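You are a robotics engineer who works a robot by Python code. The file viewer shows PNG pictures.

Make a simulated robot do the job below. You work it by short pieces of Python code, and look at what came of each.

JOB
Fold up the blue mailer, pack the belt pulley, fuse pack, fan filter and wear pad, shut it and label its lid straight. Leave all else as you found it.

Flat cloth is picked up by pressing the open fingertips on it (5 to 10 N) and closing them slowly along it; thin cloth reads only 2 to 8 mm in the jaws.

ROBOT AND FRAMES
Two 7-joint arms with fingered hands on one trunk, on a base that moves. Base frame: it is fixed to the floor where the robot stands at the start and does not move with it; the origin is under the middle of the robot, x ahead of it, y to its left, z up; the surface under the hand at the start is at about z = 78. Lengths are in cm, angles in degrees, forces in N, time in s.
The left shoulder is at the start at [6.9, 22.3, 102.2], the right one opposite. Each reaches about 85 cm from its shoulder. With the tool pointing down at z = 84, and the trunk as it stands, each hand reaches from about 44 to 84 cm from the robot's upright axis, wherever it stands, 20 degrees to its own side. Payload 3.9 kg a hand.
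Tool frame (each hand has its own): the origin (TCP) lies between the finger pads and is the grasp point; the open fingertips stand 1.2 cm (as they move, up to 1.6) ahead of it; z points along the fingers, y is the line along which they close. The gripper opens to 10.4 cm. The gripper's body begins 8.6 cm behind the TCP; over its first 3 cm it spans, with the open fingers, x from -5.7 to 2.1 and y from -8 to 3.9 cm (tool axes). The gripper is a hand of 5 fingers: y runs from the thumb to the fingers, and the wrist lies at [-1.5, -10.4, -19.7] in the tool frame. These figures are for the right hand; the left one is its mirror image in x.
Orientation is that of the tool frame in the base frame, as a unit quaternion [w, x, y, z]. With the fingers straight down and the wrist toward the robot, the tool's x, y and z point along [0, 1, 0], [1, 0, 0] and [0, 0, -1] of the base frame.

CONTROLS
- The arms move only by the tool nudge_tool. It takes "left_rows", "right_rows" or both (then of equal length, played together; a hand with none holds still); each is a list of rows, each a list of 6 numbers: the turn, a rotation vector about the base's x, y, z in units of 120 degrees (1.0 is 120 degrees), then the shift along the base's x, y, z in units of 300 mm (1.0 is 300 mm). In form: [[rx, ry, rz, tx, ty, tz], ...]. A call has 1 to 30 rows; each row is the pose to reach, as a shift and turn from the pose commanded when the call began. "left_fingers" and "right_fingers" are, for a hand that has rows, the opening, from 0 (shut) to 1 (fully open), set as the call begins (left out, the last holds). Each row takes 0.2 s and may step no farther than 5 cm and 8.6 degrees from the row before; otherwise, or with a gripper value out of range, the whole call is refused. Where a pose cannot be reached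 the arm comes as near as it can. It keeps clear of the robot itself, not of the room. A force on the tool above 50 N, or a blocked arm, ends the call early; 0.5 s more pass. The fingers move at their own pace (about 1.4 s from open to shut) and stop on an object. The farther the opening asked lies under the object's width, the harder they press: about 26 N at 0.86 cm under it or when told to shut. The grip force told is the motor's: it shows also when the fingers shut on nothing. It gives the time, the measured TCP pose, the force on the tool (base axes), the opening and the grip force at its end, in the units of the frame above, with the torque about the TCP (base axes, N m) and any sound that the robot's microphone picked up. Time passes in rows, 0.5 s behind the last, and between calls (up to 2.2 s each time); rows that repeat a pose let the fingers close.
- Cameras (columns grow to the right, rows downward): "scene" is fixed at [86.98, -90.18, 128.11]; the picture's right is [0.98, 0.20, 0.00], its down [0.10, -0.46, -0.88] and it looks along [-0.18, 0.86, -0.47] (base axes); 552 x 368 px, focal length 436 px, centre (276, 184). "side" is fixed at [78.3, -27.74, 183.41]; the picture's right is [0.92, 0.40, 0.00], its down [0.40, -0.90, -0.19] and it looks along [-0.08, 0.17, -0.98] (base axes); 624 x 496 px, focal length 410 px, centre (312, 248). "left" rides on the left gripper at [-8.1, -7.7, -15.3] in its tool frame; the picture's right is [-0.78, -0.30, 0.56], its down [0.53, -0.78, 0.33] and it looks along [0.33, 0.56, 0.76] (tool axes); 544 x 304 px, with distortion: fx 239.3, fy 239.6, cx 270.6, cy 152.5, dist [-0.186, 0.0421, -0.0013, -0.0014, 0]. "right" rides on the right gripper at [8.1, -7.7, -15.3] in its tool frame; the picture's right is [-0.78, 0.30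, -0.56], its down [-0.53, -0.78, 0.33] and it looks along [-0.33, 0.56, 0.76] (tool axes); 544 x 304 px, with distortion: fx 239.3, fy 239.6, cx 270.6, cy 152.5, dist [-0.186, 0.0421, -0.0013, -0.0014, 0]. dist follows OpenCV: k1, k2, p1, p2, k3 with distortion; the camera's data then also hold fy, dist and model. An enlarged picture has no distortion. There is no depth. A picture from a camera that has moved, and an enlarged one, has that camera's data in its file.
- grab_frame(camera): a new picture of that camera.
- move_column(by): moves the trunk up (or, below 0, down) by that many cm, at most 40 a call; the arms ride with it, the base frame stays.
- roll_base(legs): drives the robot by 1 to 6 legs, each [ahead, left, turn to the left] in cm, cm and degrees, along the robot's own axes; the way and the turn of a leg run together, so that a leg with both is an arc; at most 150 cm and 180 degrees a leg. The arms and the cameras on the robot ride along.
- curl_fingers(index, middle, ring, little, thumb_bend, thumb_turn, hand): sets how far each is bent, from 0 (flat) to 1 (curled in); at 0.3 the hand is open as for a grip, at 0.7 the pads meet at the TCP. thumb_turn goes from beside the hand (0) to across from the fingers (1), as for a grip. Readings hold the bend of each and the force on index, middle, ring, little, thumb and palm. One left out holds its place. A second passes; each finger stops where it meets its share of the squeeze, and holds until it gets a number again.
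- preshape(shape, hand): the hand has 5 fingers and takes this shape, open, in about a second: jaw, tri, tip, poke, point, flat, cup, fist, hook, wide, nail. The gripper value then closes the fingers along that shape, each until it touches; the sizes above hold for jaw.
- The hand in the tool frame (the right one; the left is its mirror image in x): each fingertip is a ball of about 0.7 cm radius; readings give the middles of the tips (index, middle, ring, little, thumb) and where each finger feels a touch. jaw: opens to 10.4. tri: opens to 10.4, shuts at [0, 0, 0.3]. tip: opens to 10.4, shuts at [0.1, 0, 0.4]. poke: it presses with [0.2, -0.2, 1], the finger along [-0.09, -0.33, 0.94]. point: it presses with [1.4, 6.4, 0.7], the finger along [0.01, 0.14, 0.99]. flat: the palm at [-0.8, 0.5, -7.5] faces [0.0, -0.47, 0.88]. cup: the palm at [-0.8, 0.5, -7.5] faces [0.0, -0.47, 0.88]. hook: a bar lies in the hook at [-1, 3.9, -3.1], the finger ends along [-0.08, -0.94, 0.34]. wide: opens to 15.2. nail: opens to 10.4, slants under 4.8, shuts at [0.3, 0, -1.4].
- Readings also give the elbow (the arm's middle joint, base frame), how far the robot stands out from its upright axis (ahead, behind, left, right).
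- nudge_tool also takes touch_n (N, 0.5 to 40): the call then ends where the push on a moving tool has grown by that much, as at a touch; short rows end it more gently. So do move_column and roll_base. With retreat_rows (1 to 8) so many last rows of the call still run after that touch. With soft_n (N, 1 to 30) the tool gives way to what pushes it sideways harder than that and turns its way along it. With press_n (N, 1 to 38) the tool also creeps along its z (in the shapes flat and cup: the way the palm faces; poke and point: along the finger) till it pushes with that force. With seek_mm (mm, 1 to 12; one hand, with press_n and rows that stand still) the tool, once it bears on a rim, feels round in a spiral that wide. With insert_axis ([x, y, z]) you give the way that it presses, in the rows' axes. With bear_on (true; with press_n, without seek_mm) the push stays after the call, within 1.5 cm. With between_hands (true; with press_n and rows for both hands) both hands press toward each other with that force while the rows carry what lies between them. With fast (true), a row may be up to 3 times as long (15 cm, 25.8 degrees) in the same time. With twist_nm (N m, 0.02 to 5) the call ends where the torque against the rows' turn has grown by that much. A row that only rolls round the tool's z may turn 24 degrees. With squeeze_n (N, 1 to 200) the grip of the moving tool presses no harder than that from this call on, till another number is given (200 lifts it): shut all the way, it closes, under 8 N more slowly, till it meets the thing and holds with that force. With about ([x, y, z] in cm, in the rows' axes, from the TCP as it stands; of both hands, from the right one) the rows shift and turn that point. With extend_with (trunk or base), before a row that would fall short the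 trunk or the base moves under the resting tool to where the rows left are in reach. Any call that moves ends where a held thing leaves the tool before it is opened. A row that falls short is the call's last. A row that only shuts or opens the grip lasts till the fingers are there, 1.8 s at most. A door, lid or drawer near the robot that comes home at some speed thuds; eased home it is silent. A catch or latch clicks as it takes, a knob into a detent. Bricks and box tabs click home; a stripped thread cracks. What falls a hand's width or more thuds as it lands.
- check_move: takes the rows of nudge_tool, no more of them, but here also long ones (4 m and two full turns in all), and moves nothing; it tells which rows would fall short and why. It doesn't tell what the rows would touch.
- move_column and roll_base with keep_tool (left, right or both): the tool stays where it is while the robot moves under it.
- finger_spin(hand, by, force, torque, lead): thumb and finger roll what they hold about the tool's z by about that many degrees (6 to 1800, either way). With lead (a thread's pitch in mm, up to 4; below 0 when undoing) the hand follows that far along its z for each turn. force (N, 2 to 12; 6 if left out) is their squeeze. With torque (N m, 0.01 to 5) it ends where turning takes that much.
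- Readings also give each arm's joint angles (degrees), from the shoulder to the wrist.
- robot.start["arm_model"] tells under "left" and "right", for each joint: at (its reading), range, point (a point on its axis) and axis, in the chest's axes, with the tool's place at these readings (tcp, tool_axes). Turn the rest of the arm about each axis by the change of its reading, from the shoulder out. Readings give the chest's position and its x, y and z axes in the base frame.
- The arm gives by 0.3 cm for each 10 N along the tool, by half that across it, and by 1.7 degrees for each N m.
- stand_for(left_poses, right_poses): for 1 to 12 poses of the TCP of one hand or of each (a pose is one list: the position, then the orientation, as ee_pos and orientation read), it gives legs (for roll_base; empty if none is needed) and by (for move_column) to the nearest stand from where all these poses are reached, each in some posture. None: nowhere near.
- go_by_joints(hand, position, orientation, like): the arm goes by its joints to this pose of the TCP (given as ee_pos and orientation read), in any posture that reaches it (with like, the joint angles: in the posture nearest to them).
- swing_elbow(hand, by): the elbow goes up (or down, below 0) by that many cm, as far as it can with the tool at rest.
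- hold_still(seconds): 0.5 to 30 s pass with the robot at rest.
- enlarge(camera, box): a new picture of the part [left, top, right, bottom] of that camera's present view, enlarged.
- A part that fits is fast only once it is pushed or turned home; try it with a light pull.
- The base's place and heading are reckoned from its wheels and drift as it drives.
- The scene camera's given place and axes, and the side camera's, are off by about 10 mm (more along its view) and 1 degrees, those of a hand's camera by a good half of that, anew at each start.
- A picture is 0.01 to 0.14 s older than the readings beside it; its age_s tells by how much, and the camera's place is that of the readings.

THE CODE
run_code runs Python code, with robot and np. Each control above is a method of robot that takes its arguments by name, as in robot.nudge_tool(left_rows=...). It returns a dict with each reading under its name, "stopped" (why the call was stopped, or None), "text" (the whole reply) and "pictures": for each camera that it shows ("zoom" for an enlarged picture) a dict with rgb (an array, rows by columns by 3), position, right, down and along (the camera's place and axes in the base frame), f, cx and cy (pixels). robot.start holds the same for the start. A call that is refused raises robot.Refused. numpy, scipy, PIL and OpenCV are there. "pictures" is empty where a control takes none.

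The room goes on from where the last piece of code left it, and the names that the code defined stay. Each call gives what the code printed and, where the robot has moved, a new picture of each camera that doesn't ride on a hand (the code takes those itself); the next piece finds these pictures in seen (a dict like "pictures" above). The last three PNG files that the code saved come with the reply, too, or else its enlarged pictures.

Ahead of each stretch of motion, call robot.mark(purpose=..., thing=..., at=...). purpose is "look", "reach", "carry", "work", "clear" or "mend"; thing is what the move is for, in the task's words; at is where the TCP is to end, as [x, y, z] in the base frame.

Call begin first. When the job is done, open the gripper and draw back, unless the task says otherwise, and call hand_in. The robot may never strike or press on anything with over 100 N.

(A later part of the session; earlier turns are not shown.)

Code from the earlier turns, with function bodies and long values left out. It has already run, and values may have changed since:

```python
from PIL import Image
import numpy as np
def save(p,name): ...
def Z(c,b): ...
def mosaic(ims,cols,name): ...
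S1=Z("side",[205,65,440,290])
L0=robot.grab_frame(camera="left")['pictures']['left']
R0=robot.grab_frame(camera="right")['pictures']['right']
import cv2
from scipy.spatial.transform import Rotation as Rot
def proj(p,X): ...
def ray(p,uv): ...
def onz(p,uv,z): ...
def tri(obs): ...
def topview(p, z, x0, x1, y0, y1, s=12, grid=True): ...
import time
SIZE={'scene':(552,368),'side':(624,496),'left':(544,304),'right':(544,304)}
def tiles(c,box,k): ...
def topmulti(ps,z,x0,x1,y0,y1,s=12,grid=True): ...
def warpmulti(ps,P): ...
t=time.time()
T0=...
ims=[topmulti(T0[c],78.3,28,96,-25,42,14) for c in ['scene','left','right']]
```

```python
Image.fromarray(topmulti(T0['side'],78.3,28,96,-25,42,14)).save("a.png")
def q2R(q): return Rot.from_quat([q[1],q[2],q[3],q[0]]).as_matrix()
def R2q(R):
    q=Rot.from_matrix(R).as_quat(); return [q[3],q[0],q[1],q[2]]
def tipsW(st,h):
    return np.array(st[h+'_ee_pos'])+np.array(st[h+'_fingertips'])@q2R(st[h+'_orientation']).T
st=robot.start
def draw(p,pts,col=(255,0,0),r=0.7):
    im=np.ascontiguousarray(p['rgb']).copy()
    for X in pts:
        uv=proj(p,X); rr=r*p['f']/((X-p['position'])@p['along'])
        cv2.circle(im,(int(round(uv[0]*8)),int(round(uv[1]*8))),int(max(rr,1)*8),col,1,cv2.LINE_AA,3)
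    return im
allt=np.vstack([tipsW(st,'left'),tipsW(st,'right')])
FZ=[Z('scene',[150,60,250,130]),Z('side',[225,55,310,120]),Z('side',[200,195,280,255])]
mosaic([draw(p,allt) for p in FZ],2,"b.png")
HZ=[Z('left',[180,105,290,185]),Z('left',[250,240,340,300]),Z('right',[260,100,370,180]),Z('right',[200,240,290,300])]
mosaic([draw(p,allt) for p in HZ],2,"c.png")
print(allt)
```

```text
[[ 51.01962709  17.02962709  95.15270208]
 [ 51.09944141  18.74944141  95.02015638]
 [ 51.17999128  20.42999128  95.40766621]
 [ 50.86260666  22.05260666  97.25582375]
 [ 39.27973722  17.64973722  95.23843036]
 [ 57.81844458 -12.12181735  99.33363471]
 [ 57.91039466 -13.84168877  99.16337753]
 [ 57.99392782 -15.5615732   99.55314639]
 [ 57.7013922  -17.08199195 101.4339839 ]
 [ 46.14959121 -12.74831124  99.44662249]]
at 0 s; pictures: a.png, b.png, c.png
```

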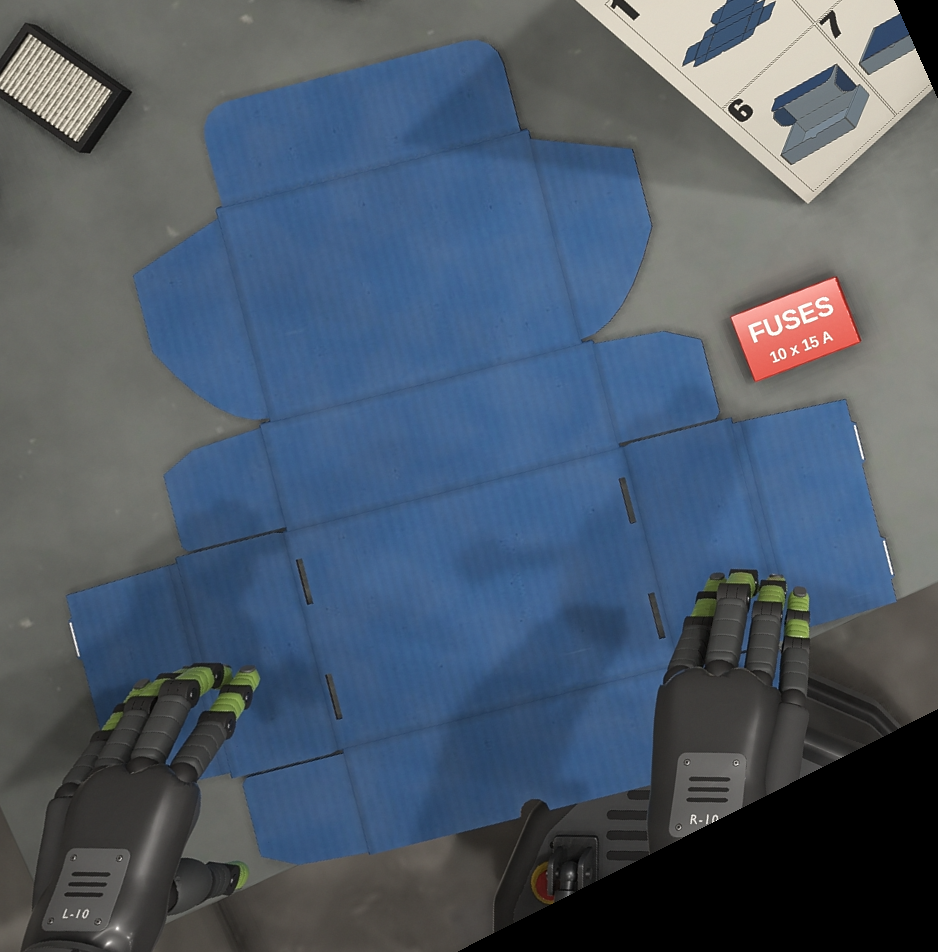

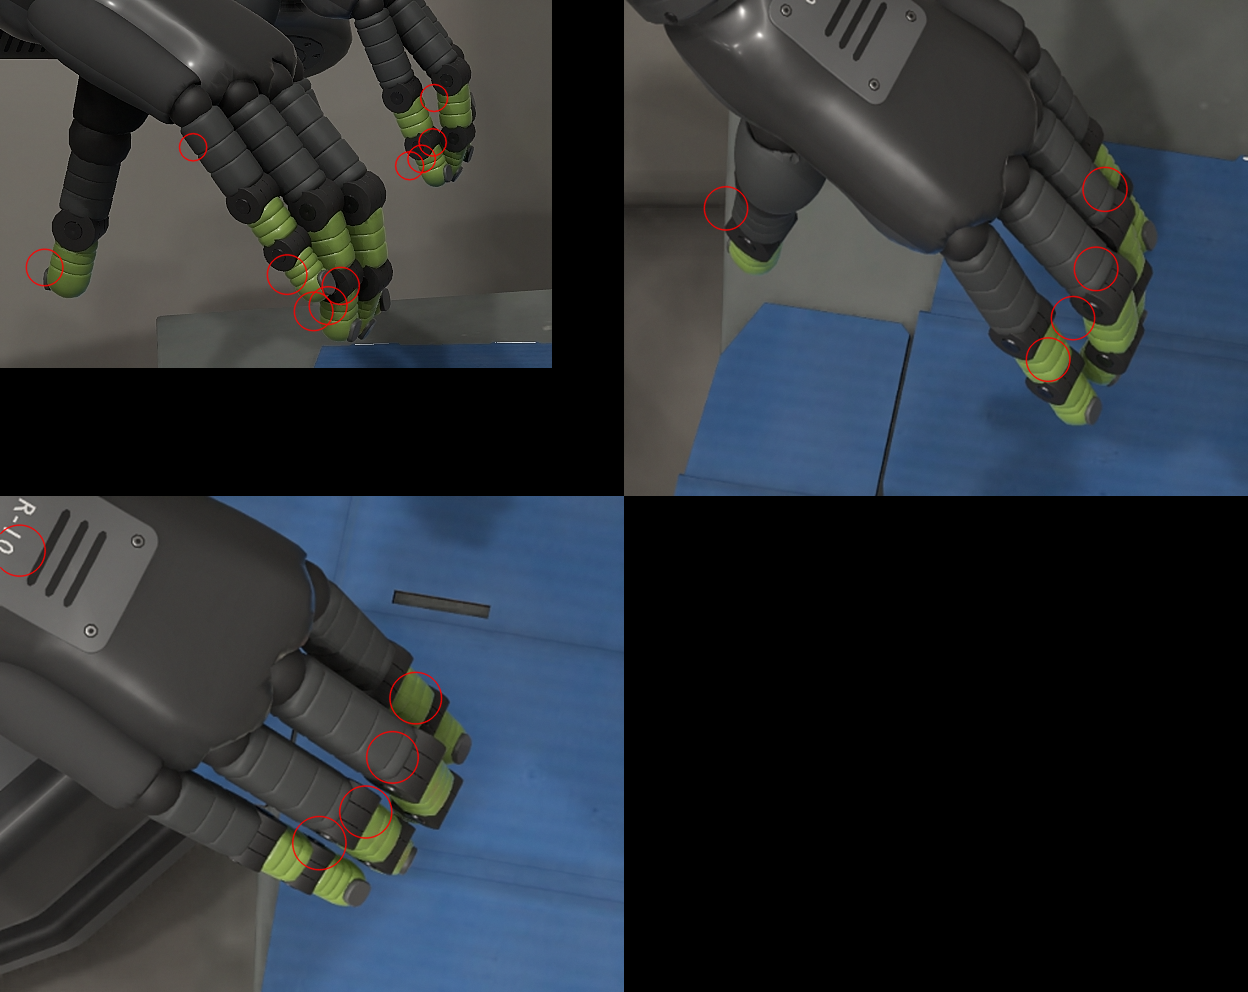

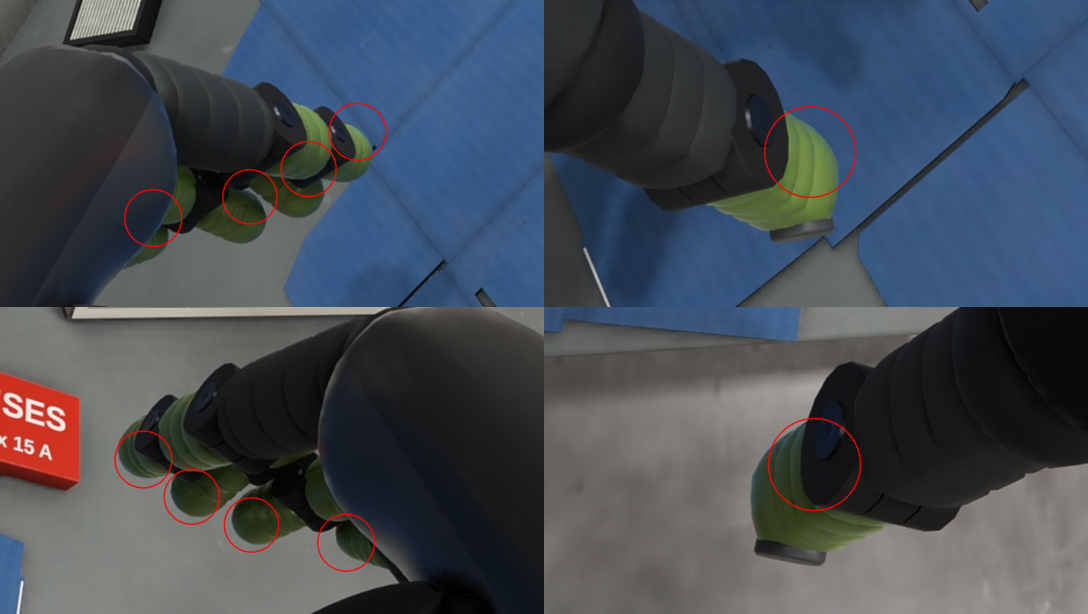

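```python
from scipy.optimize import least_squares
s=28
TV={c:topmulti(T0[c],78.3,28,96,-25,42,s) for c in T0}
def blue(im):
    f=im.astype(np.float32); v=(f[...,2]-f[...,0])/(f.sum(-1)+20)
    return cv2.GaussianBlur(np.clip((v-0.04)/0.14,0,1),(0,0),1.5)
B={c:blue(TV[c]) for c in TV}
seeds={'sRB':(627.5,500.5),'sRF':(656.5,615.5),'sLB':(304.5,581),'sLF':(334,696.5),'iRB':(846.5,400),'iRF':(895,602),'iLB':(67,595),'wR':(634,149.5),'wL':(134,274),'eRB':(703,340),'eLB':(164,475),'tR':(490,45),'tL':(210,112),'notch':(533,803),'nR':(528,131),'nL':(218,208),'cRB':(716,414),'cLF':(246,777),'gR':(592,341)}
off={'side':(0,0),'scene':(-2,0),'left':(-26,23),'right':(-16,17)}
skip={'scene':['wR','tR','tL','nR'],'left':['iRF','iLB','wL'],'right':['sLB','sLF','iLB','wL','eLB','tL','notch','nL','cLF'],'side':[]}
OBS=[]
for n,(u,v) in seeds.items():
    u2,v2=int(round(u*2)),int(round(v*2)); h=56 if n[0] in 'st' else 36
    tpl=B['side'][v2-h:v2+h+1,u2-h:u2+h+1]
    line=[]
    for c in TV:
        if n in skip[c]: continue
        uu,vv=u2+2*off[c][0],v2+2*off[c][1]; m=26
        reg=B[c][max(vv-h-m,0):vv+h+m+1,uu-h-m:uu+h+m+1]
        r=cv2.matchTemplate(reg,tpl,cv2.TM_CCOEFF_NORMED); _,mx,_,loc=cv2.minMaxLoc(r)
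        U,V=uu-m+loc[0],max(vv-h-m,0)+h+loc[1]
        line.append((c,U-u2,V-v2,round(mx,2)))
        if mx>0.75: OBS.append((c,n,np.array([96-V/s,42-U/s,78.3])))
    print(n,line)
```

```text
sRB [('side', 0, 0, 1.0), ('scene', -7, 0, 0.98), ('left', -51, 42, 0.94), ('right', -35, 36, 0.99)]
sRF [('side', 0, 0, 1.0), ('scene', -9, 1, 0.84), ('left', -49, 40, 0.83), ('right', -31, 42, 0.86)]
sLB [('side', 0, 0, 1.0), ('scene', -12, 0, 0.97), ('left', -47, 52, 0.99)]
sLF [('side', 0, 0, 1.0), ('scene', -15, 3, 0.96), ('left', -45, 50, 0.98)]
iRB [('side', 0, 0, 1.0), ('scene', -6, 0, 1.0), ('left', -55, 35, 1.0), ('right', -22, 23, 1.0)]
iRF [('side', 0, 0, 1.0), ('scene', -8, 1, 1.0), ('right', -16, 34, 1.0)]
iLB [('side', 0, 0, 1.0), ('scene', -14, 0, 1.0)]
wR [('side', 0, 0, 1.0), ('left', -59, 42, 1.0), ('right', -41, 15, 1.0)]
wL [('side', 0, 0, 1.0), ('scene', -3, -3, 1.0)]
eRB [('side', 0, 0, 1.0), ('scene', -5, -2, 1.0), ('left', -54, 40, 1.0), ('right', -33, 24, 1.0)]
eLB [('side', 0, 0, 1.0), ('scene', -9, -1, 1.0), ('left', -51, 53, 1.0)]
tR [('side', 0, 0, 1.0), ('left', -60, 47, 1.0), ('right', -49, 16, 1.0)]
tL [('side', 0, 0, 1.0), ('left', -58, 52, 1.0)]
notch [('side', 0, 0, 1.0), ('scene', -12, 2, 0.99), ('left', -42, 42, 1.0)]
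nR [('side', 0, 0, 1.0), ('left', -60, 46, 0.99), ('right', -47, 19, 1.0)]
nL [('side', 0, 0, 1.0), ('scene', 1, -3, 1.0), ('left', -57, 54, 1.0)]
cRB [('side', 0, 0, 1.0), ('scene', -6, -1, 0.98), ('left', -54, 39, 0.97), ('right', -31, 28, 0.98)]
cLF [('side', 0, 0, 1.0), ('scene', -15, 3, 0.98), ('left', -44, 56, 0.78)]
gR [('side', 0, 0, 1.0), ('scene', 2, -4, 0.97), ('left', -53, 43, 0.97), ('right', -39, 29, 0.99)]
at 0 s; pictures: none, as the robot has not moved
```

```python
CAM0={'side':robot.start['pictures']['side'],'scene':robot.start['pictures']['scene'],'left':L0,'right':R0}
def axesM(p): return np.stack([p['right'],p['down'],p['along']],1)
def corr(p,d):
    q=dict(p); A=axesM(p); A2=A@Rot.from_rotvec(np.radians(d[3:6])).as_matrix()
    q['position']=p['position']+A@d[:3]; q['right'],q['down'],q['along']=A2.T; return q
def norm_xy(p,X):
    d=(X-p['position'])@axesM(p); return d[:2]/d[2]
obs=[(c,n,norm_xy(CAM0[c],X)) for c,n,X in OBS if not(n=='sRF' and c!='side' and False)]
def nz(p,uv): return np.array([(uv[0]-p['cx'])/p['f'],(uv[1]-p['cy'])/p['f']])
tl,tr=tipsW(st,'left'),tipsW(st,'right')
fobs=[('scene',tr[4],nz(FZ[0],(69,279))),('scene',tl[0],nz(FZ[0],(435,172))),
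 ('side',tl[4],nz(FZ[1],(130,252))),('side',tl[0],nz(FZ[1],(452,404))),('side',tr[0],nz(FZ[2],(446,246))),('side',tr[3],nz(FZ[2],(345,388))),
 ('left',tl[0],nz(HZ[0],(346,156))),('left',tl[1],nz(HZ[0],(299,192))),('left',tl[2],nz(HZ[0],(240,217))),
 ('right',tr[0],nz(HZ[2],(143,144))),('right',tr[1],nz(HZ[2],(196,184))),('right',tr[2],nz(HZ[2],(257,212)))]
names=list(seeds); cams=['side','scene','left','right']
def res(v,pr=False):
    D={c:v[6*i:6*i+6] for i,c in enumerate(cams)}; z=v[24]; P={n:np.r_[v[25+2*i:27+2*i],z] for i,n in enumerate(names)}
    C={c:corr(CAM0[c],D[c]) for c in cams}; r=[]
    for c,n,xy in obs:
        dist=np.linalg.norm(P[n]-C[c]['position']); e=(norm_xy(C[c],P[n])-xy)*dist; r+=list(e/0.05)
        if pr and np.abs(e).max()>0.08: print(c,n,e.round(2))
    for c,X,xy in fobs:
        dist=np.linalg.norm(X-C[c]['position']); e=(norm_xy(C[c],X)-xy)*dist; r+=list(e/0.12)
        if pr: print('f',c,e.round(2))
    for c in cams:
        k=1 if c in('side','scene') else 0.55
        r+=list(D[c]/(k*np.array([.8,.8,1.3,.8,.8,.8])))
    r.append((z-78.3)/0.5)
    return np.array(r)
v0=np.r_[np.zeros(24),78.3,np.concatenate([[96-seeds[n][1]/14-1,42-seeds[n][0]/14+1] for n in names])]
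sol=least_squares(res,v0,loss='soft_l1'); v=sol.x; res(v,True)
DC={c:v[6*i:6*i+6] for i,c in enumerate(cams)}
print({c:DC[c].round(2) for c in cams},v[24])
PT={n:v[25+2*i:27+2*i] for i,n in enumerate(names)}
print({n:PT[n].round(2) for n in names})
```

```text
scene gR [-0.04 -0.1 ]
f scene [ 0.06 -0.08]
f scene [0.03 0.1 ]
f side [0.09 0.  ]
f side [-0.01 -0.02]
f side [-0.18 -0.06]
f side [-0.07  0.01]
f left [ 0.04 -0.  ]
f left [ 0.02 -0.  ]
f left [0.06 0.06]
f right [ 0.06 -0.02]
f right [ 0.01 -0.05]
f right [ 0.04 -0.03]
{'side': array([-0.06, -0.44, -0.16,  0.51, -0.35, -0.38]), 'scene': array([-0.43, -0.6 ,  0.58,  0.02, -0.39, -0.42]), 'left': array([ 0.16, -0.5 , -0.43,  0.2 ,  0.27,  0.28]), 'right': array([ 0.11,  0.1 ,  0.83, -0.15, -0.39,  0.32])} 78.41949847510817
{'sRB': array([58.93, -1.85]), 'sRF': array([50.7 , -3.97]), 'sLB': array([52.94, 21.34]), 'sLF': array([44.65, 19.18]), 'iRB': array([ 66.29, -17.54]), 'iRF': array([ 51.83, -21.12]), 'iLB': array([51.78, 38.47]), 'wR': array([84.12, -2.18]), 'wL': array([74.91, 33.7 ]), 'eRB': array([70.52, -7.23]), 'eLB': array([60.49, 31.49]), 'tR': array([91.51,  8.16]), 'tL': array([86.59, 28.25]), 'notch': array([37.16,  4.8 ]), 'nR': array([85.37,  5.45]), 'nL': array([79.69, 27.67]), 'cRB': array([65.21, -8.16]), 'cLF': array([38.75, 25.51]), 'gR': array([70.38,  0.73])}
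at 0 s; pictures: none, as the robot has not moved
```

```python
def fix(p,c): return corr(p,DC[c])
def ZC(c,b): return fix(Z(c,b),c)
def G(c): return fix(robot.grab_frame(camera=c)['pictures'][c],c)
T0c={c:[fix(p,c) for p in T0[c]] for c in T0}
class Frame:
    def __init__(s,x,y,a,z=78.0): s.o=np.array([x,y,z]); s.a=a; s.R=Rot.from_euler('z',a,degrees=True).as_matrix()
    def w(s,P): return np.asarray(P,float)@s.R.T+s.o
    def l(s,P): return (np.asarray(P,float)-s.o)@s.R
BF=Frame(51.80,8.68,14.5,78.1)
def fview(ps,F,h,u0,u1,v0,v1,s=14,grid=1):
    vs=np.arange(v1,v0,-1/s); us=np.arange(u1,u0,-1/s)
    V,U=np.meshgrid(vs,us); im=warpmulti(ps,F.w(np.stack([U,V,np.full_like(U,h)],-1)))
    if grid:
        g=5 if s<30 else 2
        for u in range(int(np.ceil(u0/g)*g),int(u1)+1,g):
            for v in range(int(np.ceil(v0/g)*g),int(v1)+1,g):
                cv2.drawMarker(im,(int(round((v1-v)*s)),int(round((u1-u)*s))),(255,255,0),cv2.MARKER_CROSS,5,1)
            cv2.putText(im,str(u),(0,int((u1-u)*s)),0,0.4,(255,255,0))
        for v in range(int(np.ceil(v0/g)*g),int(v1)+1,g):
            cv2.putText(im,str(v),(int((v1-v)*s),10),0,0.4,(255,255,0))
    return im
Image.fromarray(fview(T0c['side'],BF,0.3,-20,42,-32,32,20)).save("a.png")
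Image.fromarray(fview(T0c['scene'],BF,0.3,-20,20,-32,32,20)).save("b.png")
```

```text
at 0 s; pictures: a.png, b.png
```

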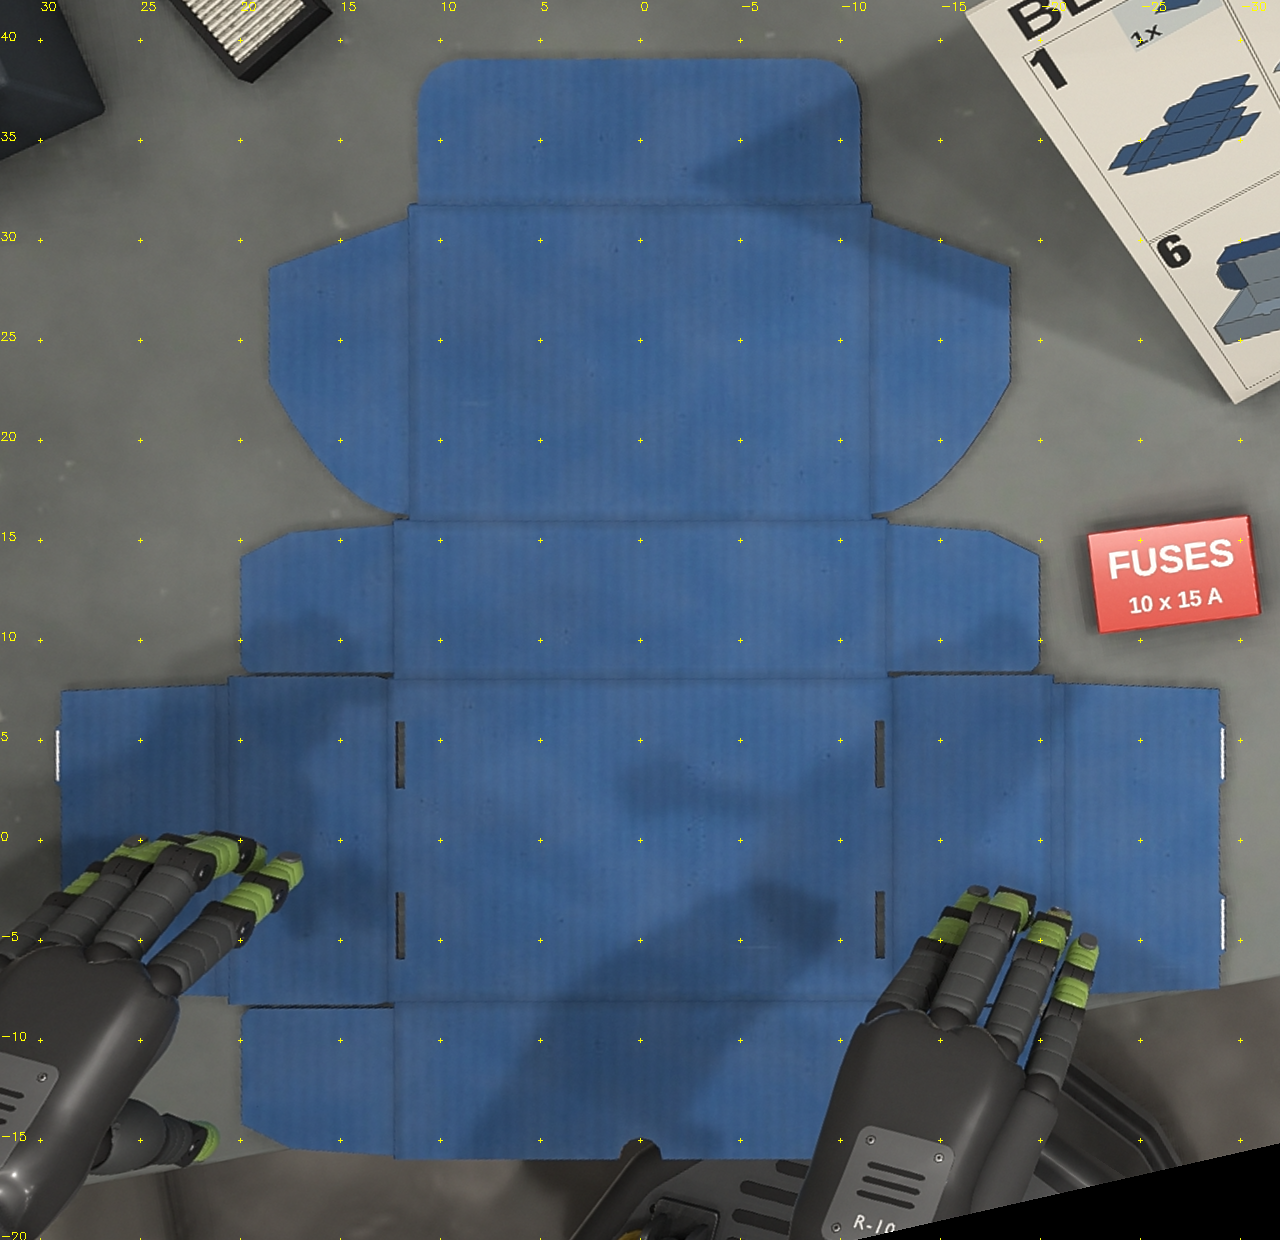

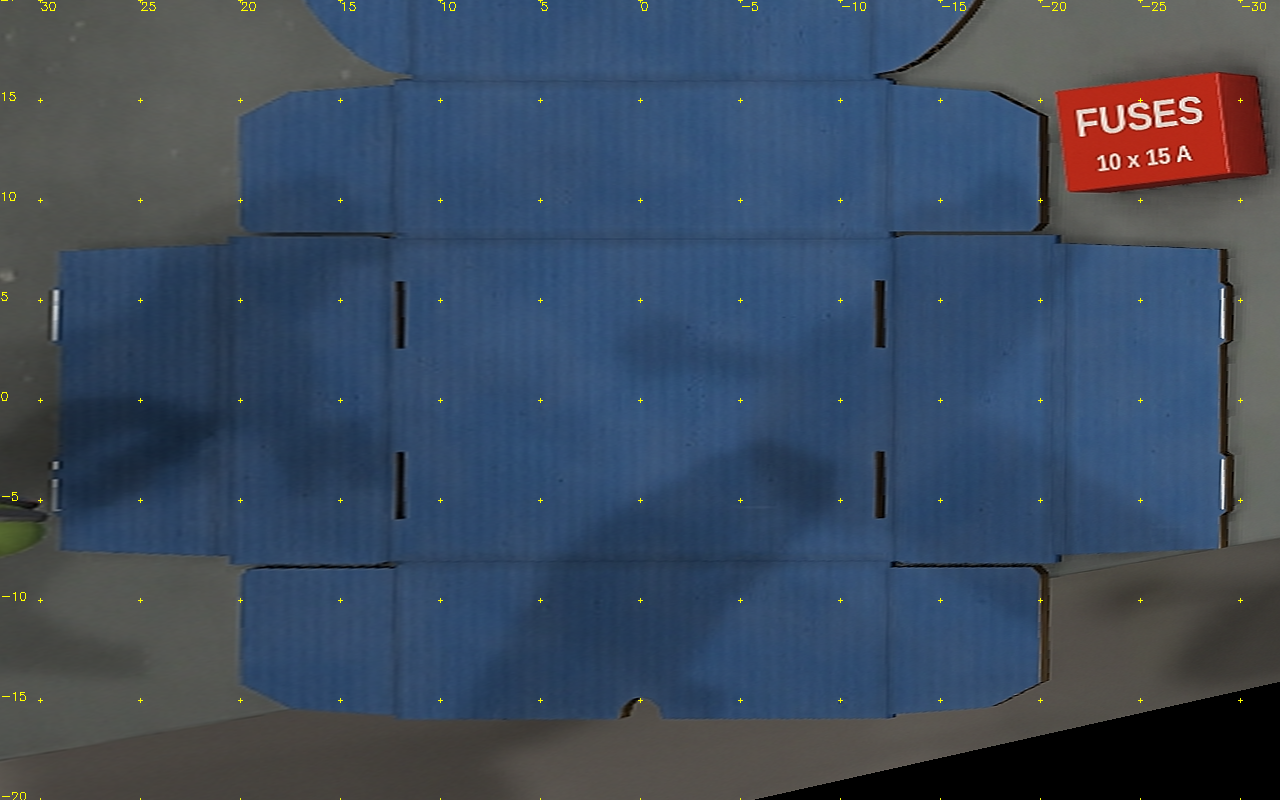

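```python
# instruction sheet: rectify "from above"
p=Z("scene",[462,265,552,355]); p=Z("scene",[468,280,552,352]); save(p,"a.png")
FZ2=[ZC('scene',[150,70,200,115]),ZC('scene',[185,75,235,130]),ZC('scene',[205,55,250,100]),ZC('scene',[110,0,250,130])]
mosaic([draw(p,allt) for p in FZ2],2,"b.png")
D1=ZC('side',[400,30,480,110]); D2=ZC('scene',[312,85,388,135])
mosaic([D1['rgb'],D2['rgb']],2,"c.png")
```

```text
at 0 s; pictures: a.png, b.png, c.png
```

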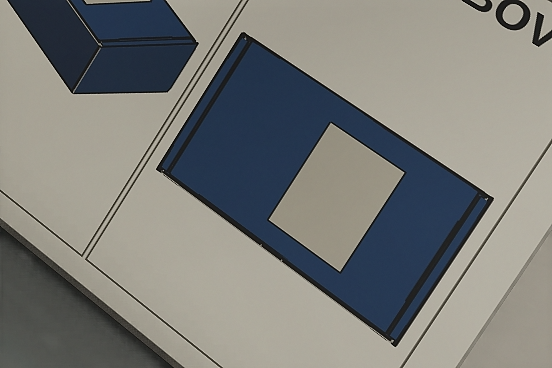

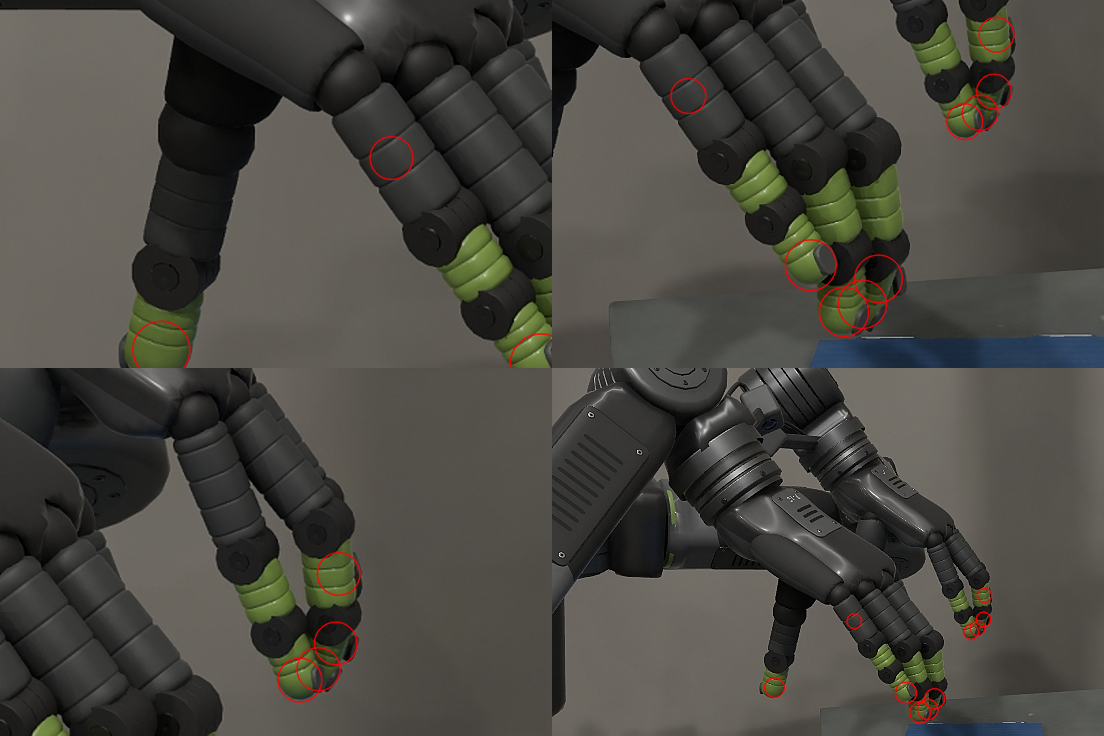

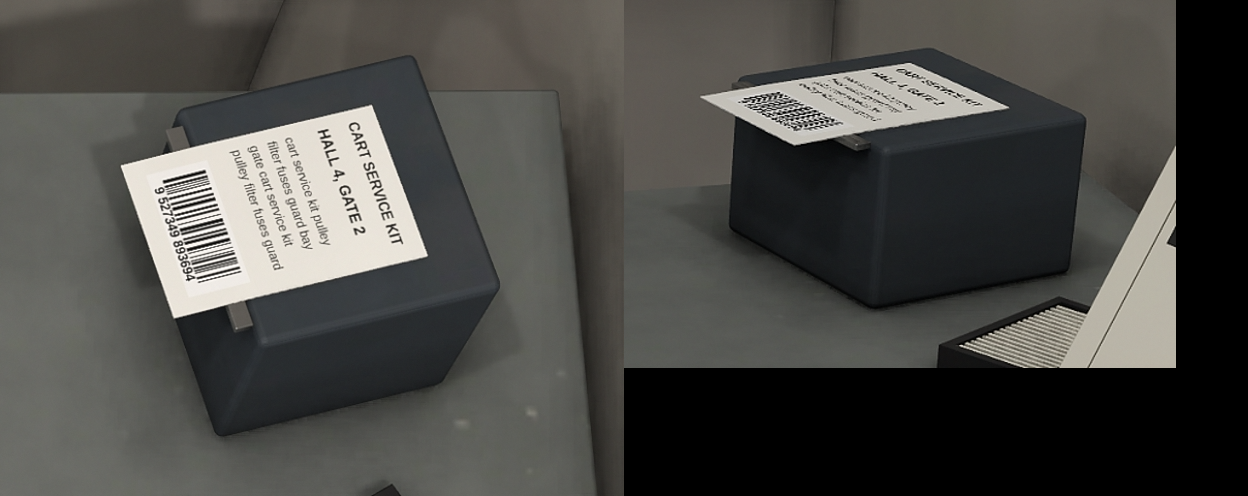

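```python
# label place
src=np.float32([[243,32],[494,198],[395,347],[156,169]]); dst=np.float32([[8.2,12.75],[8.2,-12.75],[-8.2,-12.75],[-8.2,12.75]])
Hm=cv2.getPerspectiveTransform(src,dst)
print('label on sheet (u,v):',cv2.perspectiveTransform(np.float32([[[330,122],[406,173],[341,272],[268,219]]]),Hm).round(2))
# label on dispenser
LAB=[]
for a,b in [((121,165),(76,95)),((372,105),(284,63)),((427,256),(385,107)),((175,318),(167,145))]:
    X,e=tri([(D1,a),(D2,b)]); LAB.append(X); print(X.round(2),BF.l(X).round(2),e)
LAB=np.array(LAB); print(np.linalg.norm(LAB-np.roll(LAB,1,0),axis=1))
for a,b in [((219,436),(251,307)),((443,383),(445,272)),((262,345),(257,148)),((499,286),(461,116)),((238,330),(234,150)),((252,325),(246,146))]:
    X,e=tri([(D1,a),(D2,b)]); print('disp',X.round(2),BF.l(X).round(2),e)
AM=robot.start['arm_model']
def fk(h,q,chest):
    m=AM[h]; R=np.eye(3); t=np.zeros(3); pts=[]
    for i in range(7):
        a=np.array(m['axis'][i]); a=a/np.linalg.norm(a); p=np.array(m['point'][i])
        pts.append(R@p+t)
        Ri=Rot.from_rotvec(a*np.radians(q[i]-m['at'][i])).as_matrix()
        t=t+R@(p-Ri@p); R=R@Ri
    cp,cR=chest
    return cR@(R@np.array(m['tcp'])+t)+cp, cR@R@np.array(m['tool_axes']).T, np.array(pts)@cR.T+cp
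def chest_of(st): return np.array(st['chest position']),np.array(st['chest axes']).T
for h in ['left','right']:
    p,R,pts=fk(h,st[h+'_joint angles'],chest_of(st)); print(p.round(2),R.round(2),pts.round(1))
```

```text
label on sheet (u,v): [[[ 5.6   1.81]
  [ 5.62 -5.86]
  [-5.54 -5.85]
  [-5.57  1.75]]]
[71.78 49.17 85.68] [29.48 34.2   7.58] [array([ 0., -0.]), array([-0., -0.])]
[80.62 56.39 85.65] [39.85 38.97  7.55] [array([-1. , -0.3]), array([ 1., -0.])]
[85.4 50.4 85.7] [42.98 31.98  7.6 ] [array([0.2, 0. ]), array([-0.1,  0. ])]
[76.51 43.32 85.55] [32.6  27.35  7.45] [array([-1.8, -0.5]), array([ 1.9, -0. ])]
[ 7.52876559 11.41988701  7.66128408 11.36771432]
disp [80.53 43.8  78.3 ] [36.6  26.81  0.2 ] [array([0.9, 0.2]), array([-0.9,  0. ])]
disp [88.85 50.55 78.19] [46.36 31.26  0.09] [array([-0.4, -0.1]), array([0.5, 0. ])]
disp [80.35 43.59 85.61] [36.39 26.65  7.51] [array([-2.2, -0.6]), array([ 2.3, -0.1])]
disp [88.74 50.46 85.51] [46.22 31.2   7.41] [array([0.3, 0. ]), array([-0.2,  0. ])]
disp [79.26 44.09 85.28] [35.45 27.41  7.18] [array([ 0., -0.]), array([0., 0.])]
disp [79.73 44.5  85.37] [36.01 27.68  7.27] [array([0.2, 0. ]), array([-0.2,  0. ])]
[45.03 17.54 95.6 ] [[ 0.  1.  0.]
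 [ 1. -0. -0.]
 [-0.  0. -1.]] [[  7.   15.3 102.2]
 [  7.   22.3 102.2]
 [ 14.   29.  100.5]
 [ 31.5  43.6  97.8]
 [ 33.8  36.  103.7]
 [ 34.6  19.1 115.3]
 [ 37.9  19.1 110.9]]
[ 51.93 -12.71  99.68] [[ 0.  1.  0.]
 [ 1. -0.  0.]
 [ 0.  0. -1.]] [[  7.  -15.4 102.2]
 [  7.  -22.3 102.2]
 [ 15.1 -27.8 102.3]
 [ 35.1 -39.2 103.5]
 [ 38.4 -31.6 108.9]
 [ 41.5 -14.2 119.4]
 [ 44.8 -14.2 115. ]]
at 0 s; pictures: none, as the robot has not moved
```

```python
def toolpt(p,uv,st,h,x):
    R=q2R(st[h+'_orientation']); o=np.array(st[h+'_ee_pos'])
    a=R.T@(p['position']-o); d=R.T@ray(p,uv); return (a+d*(x-a[0])/d[0]).round(2)
print('L index',[toolpt(FZ2[2],uv,st,'left',x) for uv,x in [((197,43),-0.9),((239,195),-1.5),((273,269),-1.4),((299,312),-0.62)]])
print('L middle',[toolpt(FZ2[2],uv,st,'left',x) for uv,x in [((243,5),1.1),((322,164),0.3),((333,270),0.4)]])
print('R little',[toolpt(FZ2[0],uv,st,'right',x) for uv,x in [((352,78),-4.7),((438,240),-5.2),((486,316),-5.1)]])
print('R thumb',[toolpt(FZ2[0],uv,st,'right',x) for uv,x in [((166,273),-0.9),((205,145),0),((225,60),0)]])
print('R body',[toolpt(FZ2[3],(u-552,v-368),st,'right',-1.5) for u,v in [(757,520),(800,470),(820,440),(720,520),(690,470),(815,500),(895,565),(850,600),(790,590)]])
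a=ZC('side',[150,130,275,260]); b=ZC('side',[180,0,310,125])
mosaic([draw(a,allt),draw(b,allt)],2,"a.png")
mosaic([ZC('scene',[190,100,230,130])['rgb'],ZC('scene',[150,98,178,122])['rgb'],ZC('side',[270,90,305,117])['rgb'],ZC('side',[228,222,268,250])['rgb']],2,"b.png")
```

```text
L index [array([-0.9 ,  2.95, -8.12]), array([-1.5 ,  4.26, -3.62]), array([-1.4 ,  5.23, -1.3 ]), array([-0.62,  5.77,  0.27])]
L middle [array([ 1.1 ,  3.82, -8.91]), array([ 0.3 ,  6.45, -4.28]), array([ 0.4 ,  6.63, -0.87])]
R little [array([-4.7 ,  1.92, -8.25]), array([-5.2 ,  3.82, -4.9 ]), array([-5.1 ,  4.76, -3.2 ])]
R thumb [array([-0.9 , -5.02, -2.15]), array([ 0.  , -4.07, -5.07]), array([ 0.  , -3.32, -7.13])]
R body [array([ -1.5 ,  -4.81, -11.78]), array([ -1.5 ,  -1.44, -15.04]), array([ -1.5 ,   0.11, -16.9 ]), array([ -1.5 ,  -7.44, -11.65]), array([ -1.5 ,  -9.07, -14.72]), array([ -1.5 ,  -0.63, -13.24]), array([-1.5 ,  4.46, -9.41]), array([-1.5 ,  1.14, -6.92]), array([-1.5 , -3.06, -7.33])]
at 0 s; pictures: a.png, b.png
```

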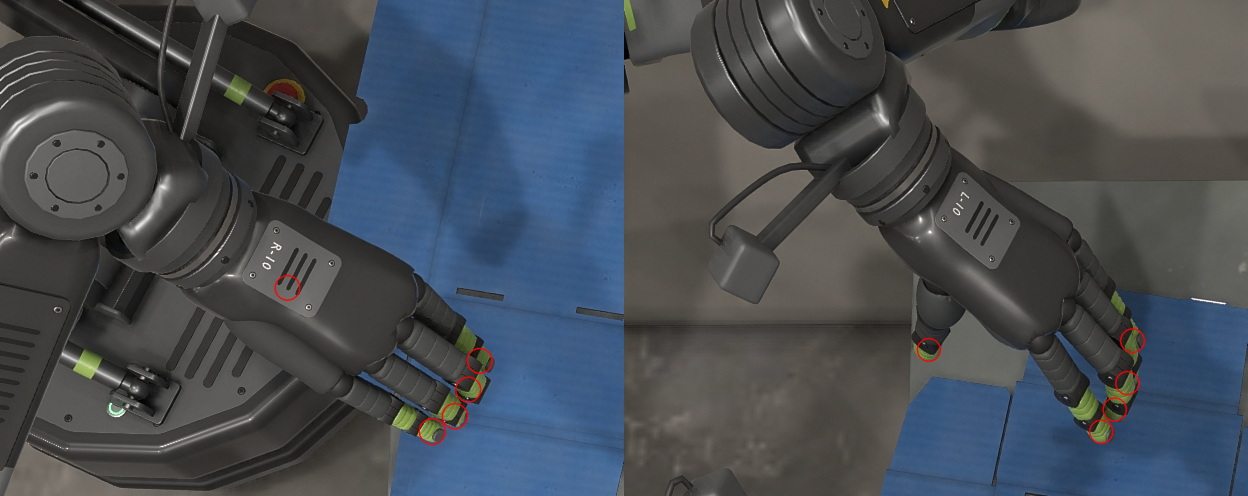

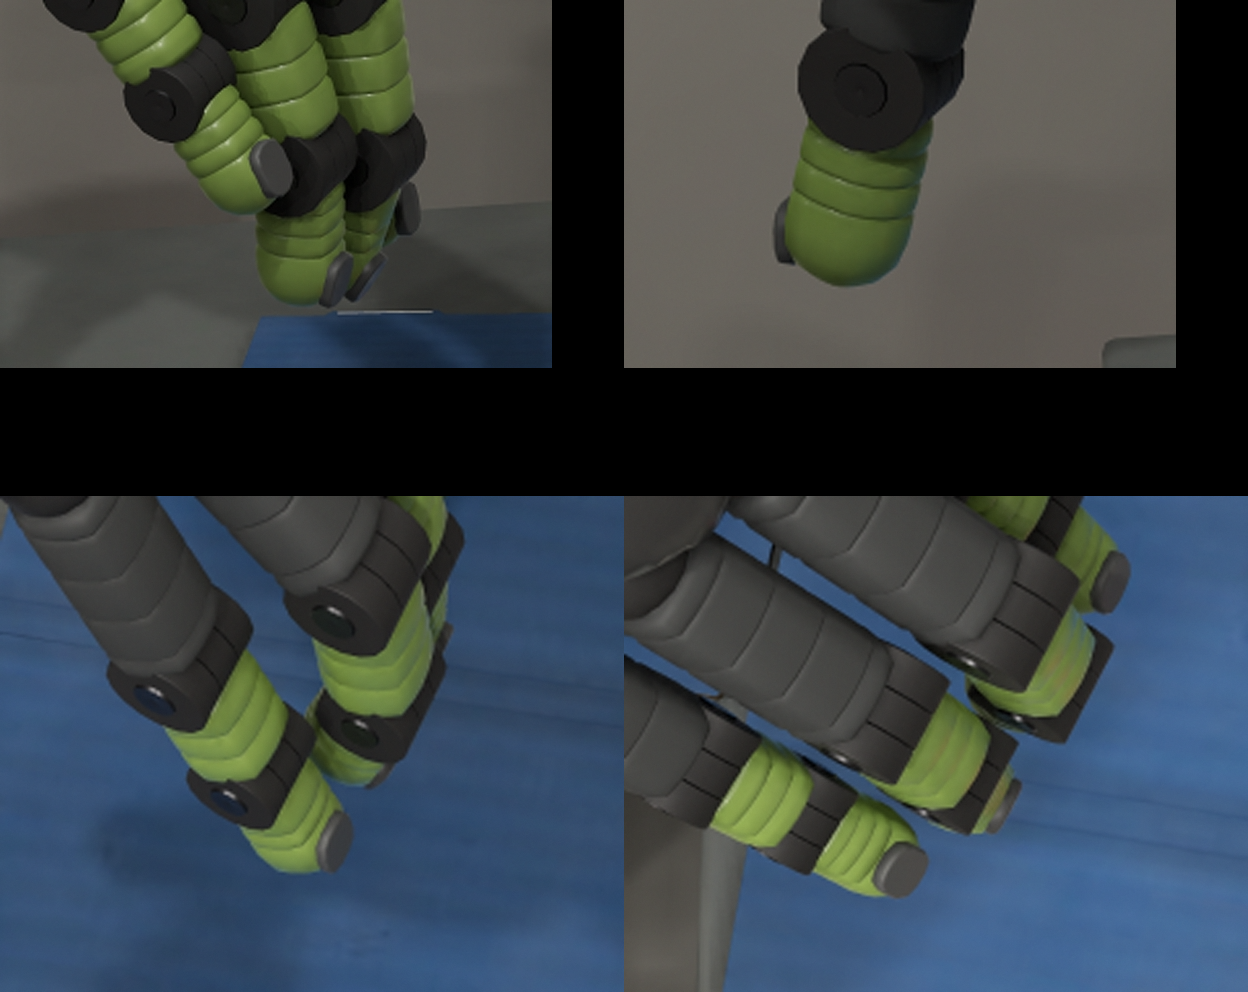

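```python
from scipy.spatial.transform import Slerp
from scipy.interpolate import PchipInterpolator
R00=np.array([[0,1,0],[1,0,0],[0,0,-1]],float).T
def E(ax,a): return Rot.from_euler(ax,a,degrees=True).as_matrix()
def ori(yaw,tilt=0,roll=0,F=None):
    F=F or BF; return F.R@E('z',yaw)@E('x',roll)@E('y',-tilt)@R00
def mir(h,P):
    P=np.array(P,float).copy()
    if h=='left': P[...,0]*=-1
    return P
JO=np.array([[0.63,5.8,0.25],[-1.1,5.88,0.39],[-2.8,5.96,0],[-4.35,5.65,-1.87],[0,-5.92,0.17]])
JS=np.array([[0.6,0.7,0.4],[-1.1,0.7,0.4],[-2.7,0.8,0],[-4.2,1,-1.2],[0,-0.8,0.3]])
def jaw(h,g): return mir(h,JS+(JO-JS)*g)
MCP=np.array([[0.9,2.9,-8.1],[-1.1,3.6,-8.6],[-2.9,2.9,-8.4],[-4.7,1.9,-8.2]])
LL=np.array([[4.7,2.5,1.75],[5.2,3.1,1.7],[4.9,2.9,1.7],[3.9,2.0,1.55]])
def chain(base,tip,L,sg=1,k=0.75):
    d=tip-base; D=np.linalg.norm(d[1:]); bs=np.radians(np.linspace(0,110,111))
    def pts(b):
        a=np.array([0,b,b*(1+k)]); return np.cumsum(L*np.exp(1j*a*sg))
    ds=np.array([abs(pts(b)[-1]) for b in bs]); b=bs[np.argmin(abs(ds-D))]
    p=pts(b); p=p/p[-1]*(d[1]+1j*d[2]); f=np.cumsum(L)/L.sum()
    return np.vstack([base,base+np.stack([f*d[0],p.real,p.imag],1)])
_hc={}
def handsph(h,tips):
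    key=(h,np.round(tips,1).tobytes())
    if key in _hc: return _hc[key]
    T=mir(h,tips); S=[];N=[]
    def seg(a,b,r0,r1,n,name):
        for t in np.linspace(0,1,n): S.append(np.r_[np.array(a)*(1-t)+np.array(b)*t,r0*(1-t)+r1*t]); N.append(name)
    for i,nm in enumerate(['index','middle','ring','little']):
        c=chain(MCP[i],T[i],LL[i]); seg(c[0],c[1],1.0,0.9,5,nm+'1'); seg(c[1],c[2],.9,.78,4,nm+'2'); seg(c[2],c[3],.78,.7,3,nm+'3')
    c=chain(np.array([0.3,-3.2,-9.3]),T[4],np.array([4.4,3.2,2.35]),-1,1.0)
    seg(c[0],c[1],1.8,1.3,4,'thumb1'); seg(c[1],c[2],1.1,.95,4,'thumb2'); seg(c[2],c[3],.92,.78,4,'thumb3')
    for x,e in [(0.7,[0.7,2.2,-8.7]),(-1.5,[-1.5,2.6,-9.1]),(-4.2,[-4.4,1.0,-8.8])]: seg([x*0.8-0.3,-3.3,-11.2],e,1.9,1.45,5,'palm')
    seg([-1.5,-5.3,-12.9],[-1.5,-7.2,-15.5],3.3,3.7,3,'cuff'); seg([-1.5,-10.4,-19.7],[-1.5,-10.4,-19.7],5.5,5.5,1,'wrist')
    seg([8.6,-8.5,-16.4],[8.6,-8.5,-16.4],2.3,2.3,1,'cam'); seg([2,-7.5,-16],[7,-8.5,-16.4],.8,.8,4,'cam')
    S=np.array(S); S[:,:3]=mir(h,S[:,:3]); _hc[key]=(S,np.array(N)); return _hc[key]
def handW(h,pose,tips):
    S,N=handsph(h,tips); return S[:,:3]@pose[1].T+pose[0],S[:,3],N
TH=0.28
def panels(a,F=None):
    """a: fold angles. returns name->(origin,ex,ey,n,poly2d), mid-plane, world"""
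    F=F or BF; out={}; g=lambda k:a.get(k,0)
    def child(par,o2,d2,ang):
        o,ex,ey,n=par; d=ex*d2[0]+ey*d2[1]; t=np.cross(n,d); c,s=np.cos(np.radians(ang)),np.sin(np.radians(ang))
        return (o+ex*o2[0]+ey*o2[1],d*c+n*s,t,n*c-d*s)
    def rect(x0,x1,y0,y1): return np.array([[x0,y0],[x1,y0],[x1,y1],[x0,y1]],float)
    b=(F.w([0,0,TH/2]),F.R[:,0],F.R[:,1],F.R[:,2]); out['base']=b+(rect(-8.05,8.05,-12.6,12.6),)
    f=child(b,(-8.05,0),(-1,0),g('F')); out['F']=f+(rect(0,7.95,-12.3,12.3),)
    k=child(b,(8.05,0),(1,0),g('B')); out['B']=k+(rect(0,7.95,-12.3,12.3),)
    ear=np.array([[0,.3],[7.7,.3],[7.7,6.2],[5.2,7.35],[0,7.7]])
    for nm,par,sg in [('FL',f,-1),('FR',f,1),('BL',k,1),('BR',k,-1)]:
        out[nm]=child(par,(0,12.3*sg),(0,sg),g(nm))+(ear*[1,-sg],)
    l=child(k,(7.95,0),(1,0),g('lid')); out['lid']=l+(rect(0,15.8,-11.55,11.55),)
    out['tuck']=child(l,(15.8,0),(1,0),g('tuck'))+(np.array([[0,-11.1],[5.8,-11.1],[7.3,-9.6],[7.3,9.6],[5.8,11.1],[0,11.1]]),)
    wing=np.array([[0,.3],[1.3,.5],[3.5,2.1],[5.5,4.6],[7.05,7],[7.05,12.6],[0,15.1]])
    for nm,sg in [('WL',1),('WR',-1)]: out[nm]=child(l,(0,11.5*sg),(0,sg),g(nm))+(wing*[1,-sg],)
    for nm,sg in [('L',1),('R',-1)]:
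        o=child(b,(0,12.6*sg),(0,sg),g('S'+nm)); out['S'+nm]=o+(rect(0,8,-8.2,8.2),)
        sp=child(o,(8,0),(1,0),g('I'+nm)/2); out['I'+nm]=child(sp,(0.65,0),(1,0),g('I'+nm)/2)+(np.array([[0,-7.8],[7.75,-7.5],[7.75,7.5],[0,7.8]]),)
    return out
def pdist(pn,P):
    o,ex,ey,n,poly=pn; d=P-o; q=np.stack([d@ex,d@ey],1); z=d@n
    A=poly;Bp=np.roll(poly,-1,0);e=Bp-A; w=q[:,None]-A[None]
    t=np.clip((w*e).sum(-1)/(e*e).sum(-1),0,1); dd=np.linalg.norm(w-t[...,None]*e,axis=-1).min(1)
    cr=e[None,:,0]*w[...,1]-e[None,:,1]*w[...,0]; ins=(cr>=0).all(1)|(cr<=0).all(1)
    return np.hypot(np.where(ins,0,dd),np.maximum(abs(z)-TH/2,0))
BF0=BF; TE0=BF0.w([-12.45,0,0]); _e=BF0.w([-18,32,0])-BF0.w([-6.9,-32,0]); TN=np.array([_e[1],-_e[0],0])/np.linalg.norm(_e)
def clear(h,pose,tips,a,lim=1.0,F=None):
    P,r,N=handW(h,pose,tips); res={}
    for nm,pn in panels(a,F).items():
        d=pdist(pn,P)-r; i=d.argmin()
        if d[i]<lim: res[nm]=(str(N[i]),round(float(d[i]),2))
    d=np.hypot(np.maximum(P[:,2]-BF.o[2],0),np.maximum(-(P-TE0)@TN,0))-r; i=d.argmin()
    if d[i]<lim: res['table']=(str(N[i]),round(float(d[i]),2))
    return res
def hh(pl,tl,pr,tr):
    A,ra,Na=handW('left',pl,tl); Bq,rb,Nb=handW('right',pr,tr)
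    d=np.linalg.norm(A[:,None]-Bq[None],axis=-1)-ra[:,None]-rb[None]; i,j=np.unravel_index(d.argmin(),d.shape)
    return round(float(d[i,j]),1),str(Na[i]),str(Nb[j])
def ik(h,pose,chest,q0):
    lo,hi=np.array(AM[h]['range']).T; q0=np.clip(q0,lo+.01,hi-.01)
    def f(q):
        p,R,_=fk(h,q,chest); return np.r_[p-pose[0],Rot.from_matrix(R@pose[1].T).as_rotvec()*20,(q-q0)*0.002,np.maximum(0,abs(q-(lo+hi)/2)-(hi-lo)/2+15)*0.01]
    s=least_squares(f,q0,bounds=(lo,hi),max_nfev=60); return s.x,np.linalg.norm(s.fun[:6])
def at(pt,tool,R): return (np.asarray(pt,float)-R@np.asarray(tool,float),R)
def fw(phi,r,v,d=0.93):
    c,s=np.cos(np.radians(phi)),np.sin(np.radians(phi)); return BF.w([-8.05-r*c-d*s,v,TH/2+r*s-d*c])
ch=chest_of(st)
tR=jaw('right',1); tL=jaw('left',1)
holdL=(BF.w([2.0,6,TH+1.05]),ori(-75))
for dz in [0,8,15]:
    c2=(ch[0]+[0,0,dz],ch[1]); print('dz',dz)
    print(' hold',[np.round(x,1) for x in ik('left',holdL,c2,st['left_joint angles'])])
    for phi,R in [(-15,ori(50,68,0)),(60,ori(50,50,0)),(115,ori(50,35,0))]:
        ps=at(fw(phi,6.3,-6),tR[4],R); q,e=ik('right',ps,c2,st['right_joint angles']); print(' ',phi,q.round(0),round(e,2),fk('right',q,c2)[2][[3,5]].round(0).tolist(),clear('right',ps,tR,{'F':max(phi,0)}),hh(holdL,tL,ps,tR))
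print(clear('left',holdL,tL,{'F':120},2))
```

```text
dz 0
 hold [array([ 63.5,  42.9, -42.8, 104.9,  75.7, -77.4, -14. ]), np.float64(0.0)]
  -15 [  32.   47.  -57.  121. -155.  -15. -163.] 0.0 [[16.0, -45.0, 80.0], [33.0, -19.0, 79.0]] {'F': ('thumb2', -0.57)} (11.4, 'index1', 'ring3')
  60 [  60.   48.  -64.  130. -148.   17. -148.] 0.0 [[25.0, -45.0, 87.0], [35.0, -17.0, 93.0]] {'F': ('thumb3', 0.01)} (7.8, 'palm', 'ring3')
  115 [  83.   39.  -76.  117. -123.   28. -158.] 0.0 [[32.0, -41.0, 94.0], [42.0, -13.0, 98.0]] {'F': ('thumb3', 0.01)} (2.0, 'palm', 'middle3')
dz 8
 hold [array([ 57.3,  43.8, -48.5, 101.6,  72.3, -66.6, -18.6]), np.float64(0.0)]
  -15 [  31.   44.  -64.  108. -157.  -28. -167.] 0.01 [[16.0, -44.0, 87.0], [33.0, -19.0, 79.0]] {'F': ('thumb2', -0.57)} (11.4, 'index1', 'ring3')
  60 [  49.   46.  -65.  123. -150.    8. -158.] 0.0 [[22.0, -45.0, 91.0], [35.0, -17.0, 93.0]] {'F': ('thumb3', 0.01)} (7.8, 'palm', 'ring3')
  115 [  75.   39.  -81.  113. -134.   20. -157.] 0.0 [[31.0, -41.0, 98.0], [42.0, -13.0, 98.0]] {'F': ('thumb3', 0.01)} (2.0, 'palm', 'middle3')
dz 15
 hold [array([ 52.9,  42.6, -53. ,  95.7,  70.2, -57.8, -23.5]), np.float64(0.0)]
  -15 [  32.   39.  -70.   94. -157.  -39. -169.] 0.01 [[17.0, -41.0, 92.0], [33.0, -19.0, 79.0]] {'F': ('thumb2', -0.57)} (11.4, 'index1', 'ring3')
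  60 [  44.   44.  -69.  114. -154.   -2. -162.] 0.0 [[21.0, -44.0, 96.0], [35.0, -17.0, 93.0]] {'F': ('thumb3', 0.01)} (7.8, 'palm', 'ring3')
  115 [  69.   37.  -85.  106. -143.   12. -155.] 0.0 [[30.0, -40.0, 103.0], [42.0, -13.0, 98.0]] {'F': ('thumb3', 0.01)} (2.0, 'palm', 'middle3')
{'base': ('middle3', -0.04), 'B': ('ring3', 1.39), 'SL': ('thumb3', 0.47), 'table': ('middle3', 0.24)}
at 0 s; pictures: none, as the robot has not moved
```

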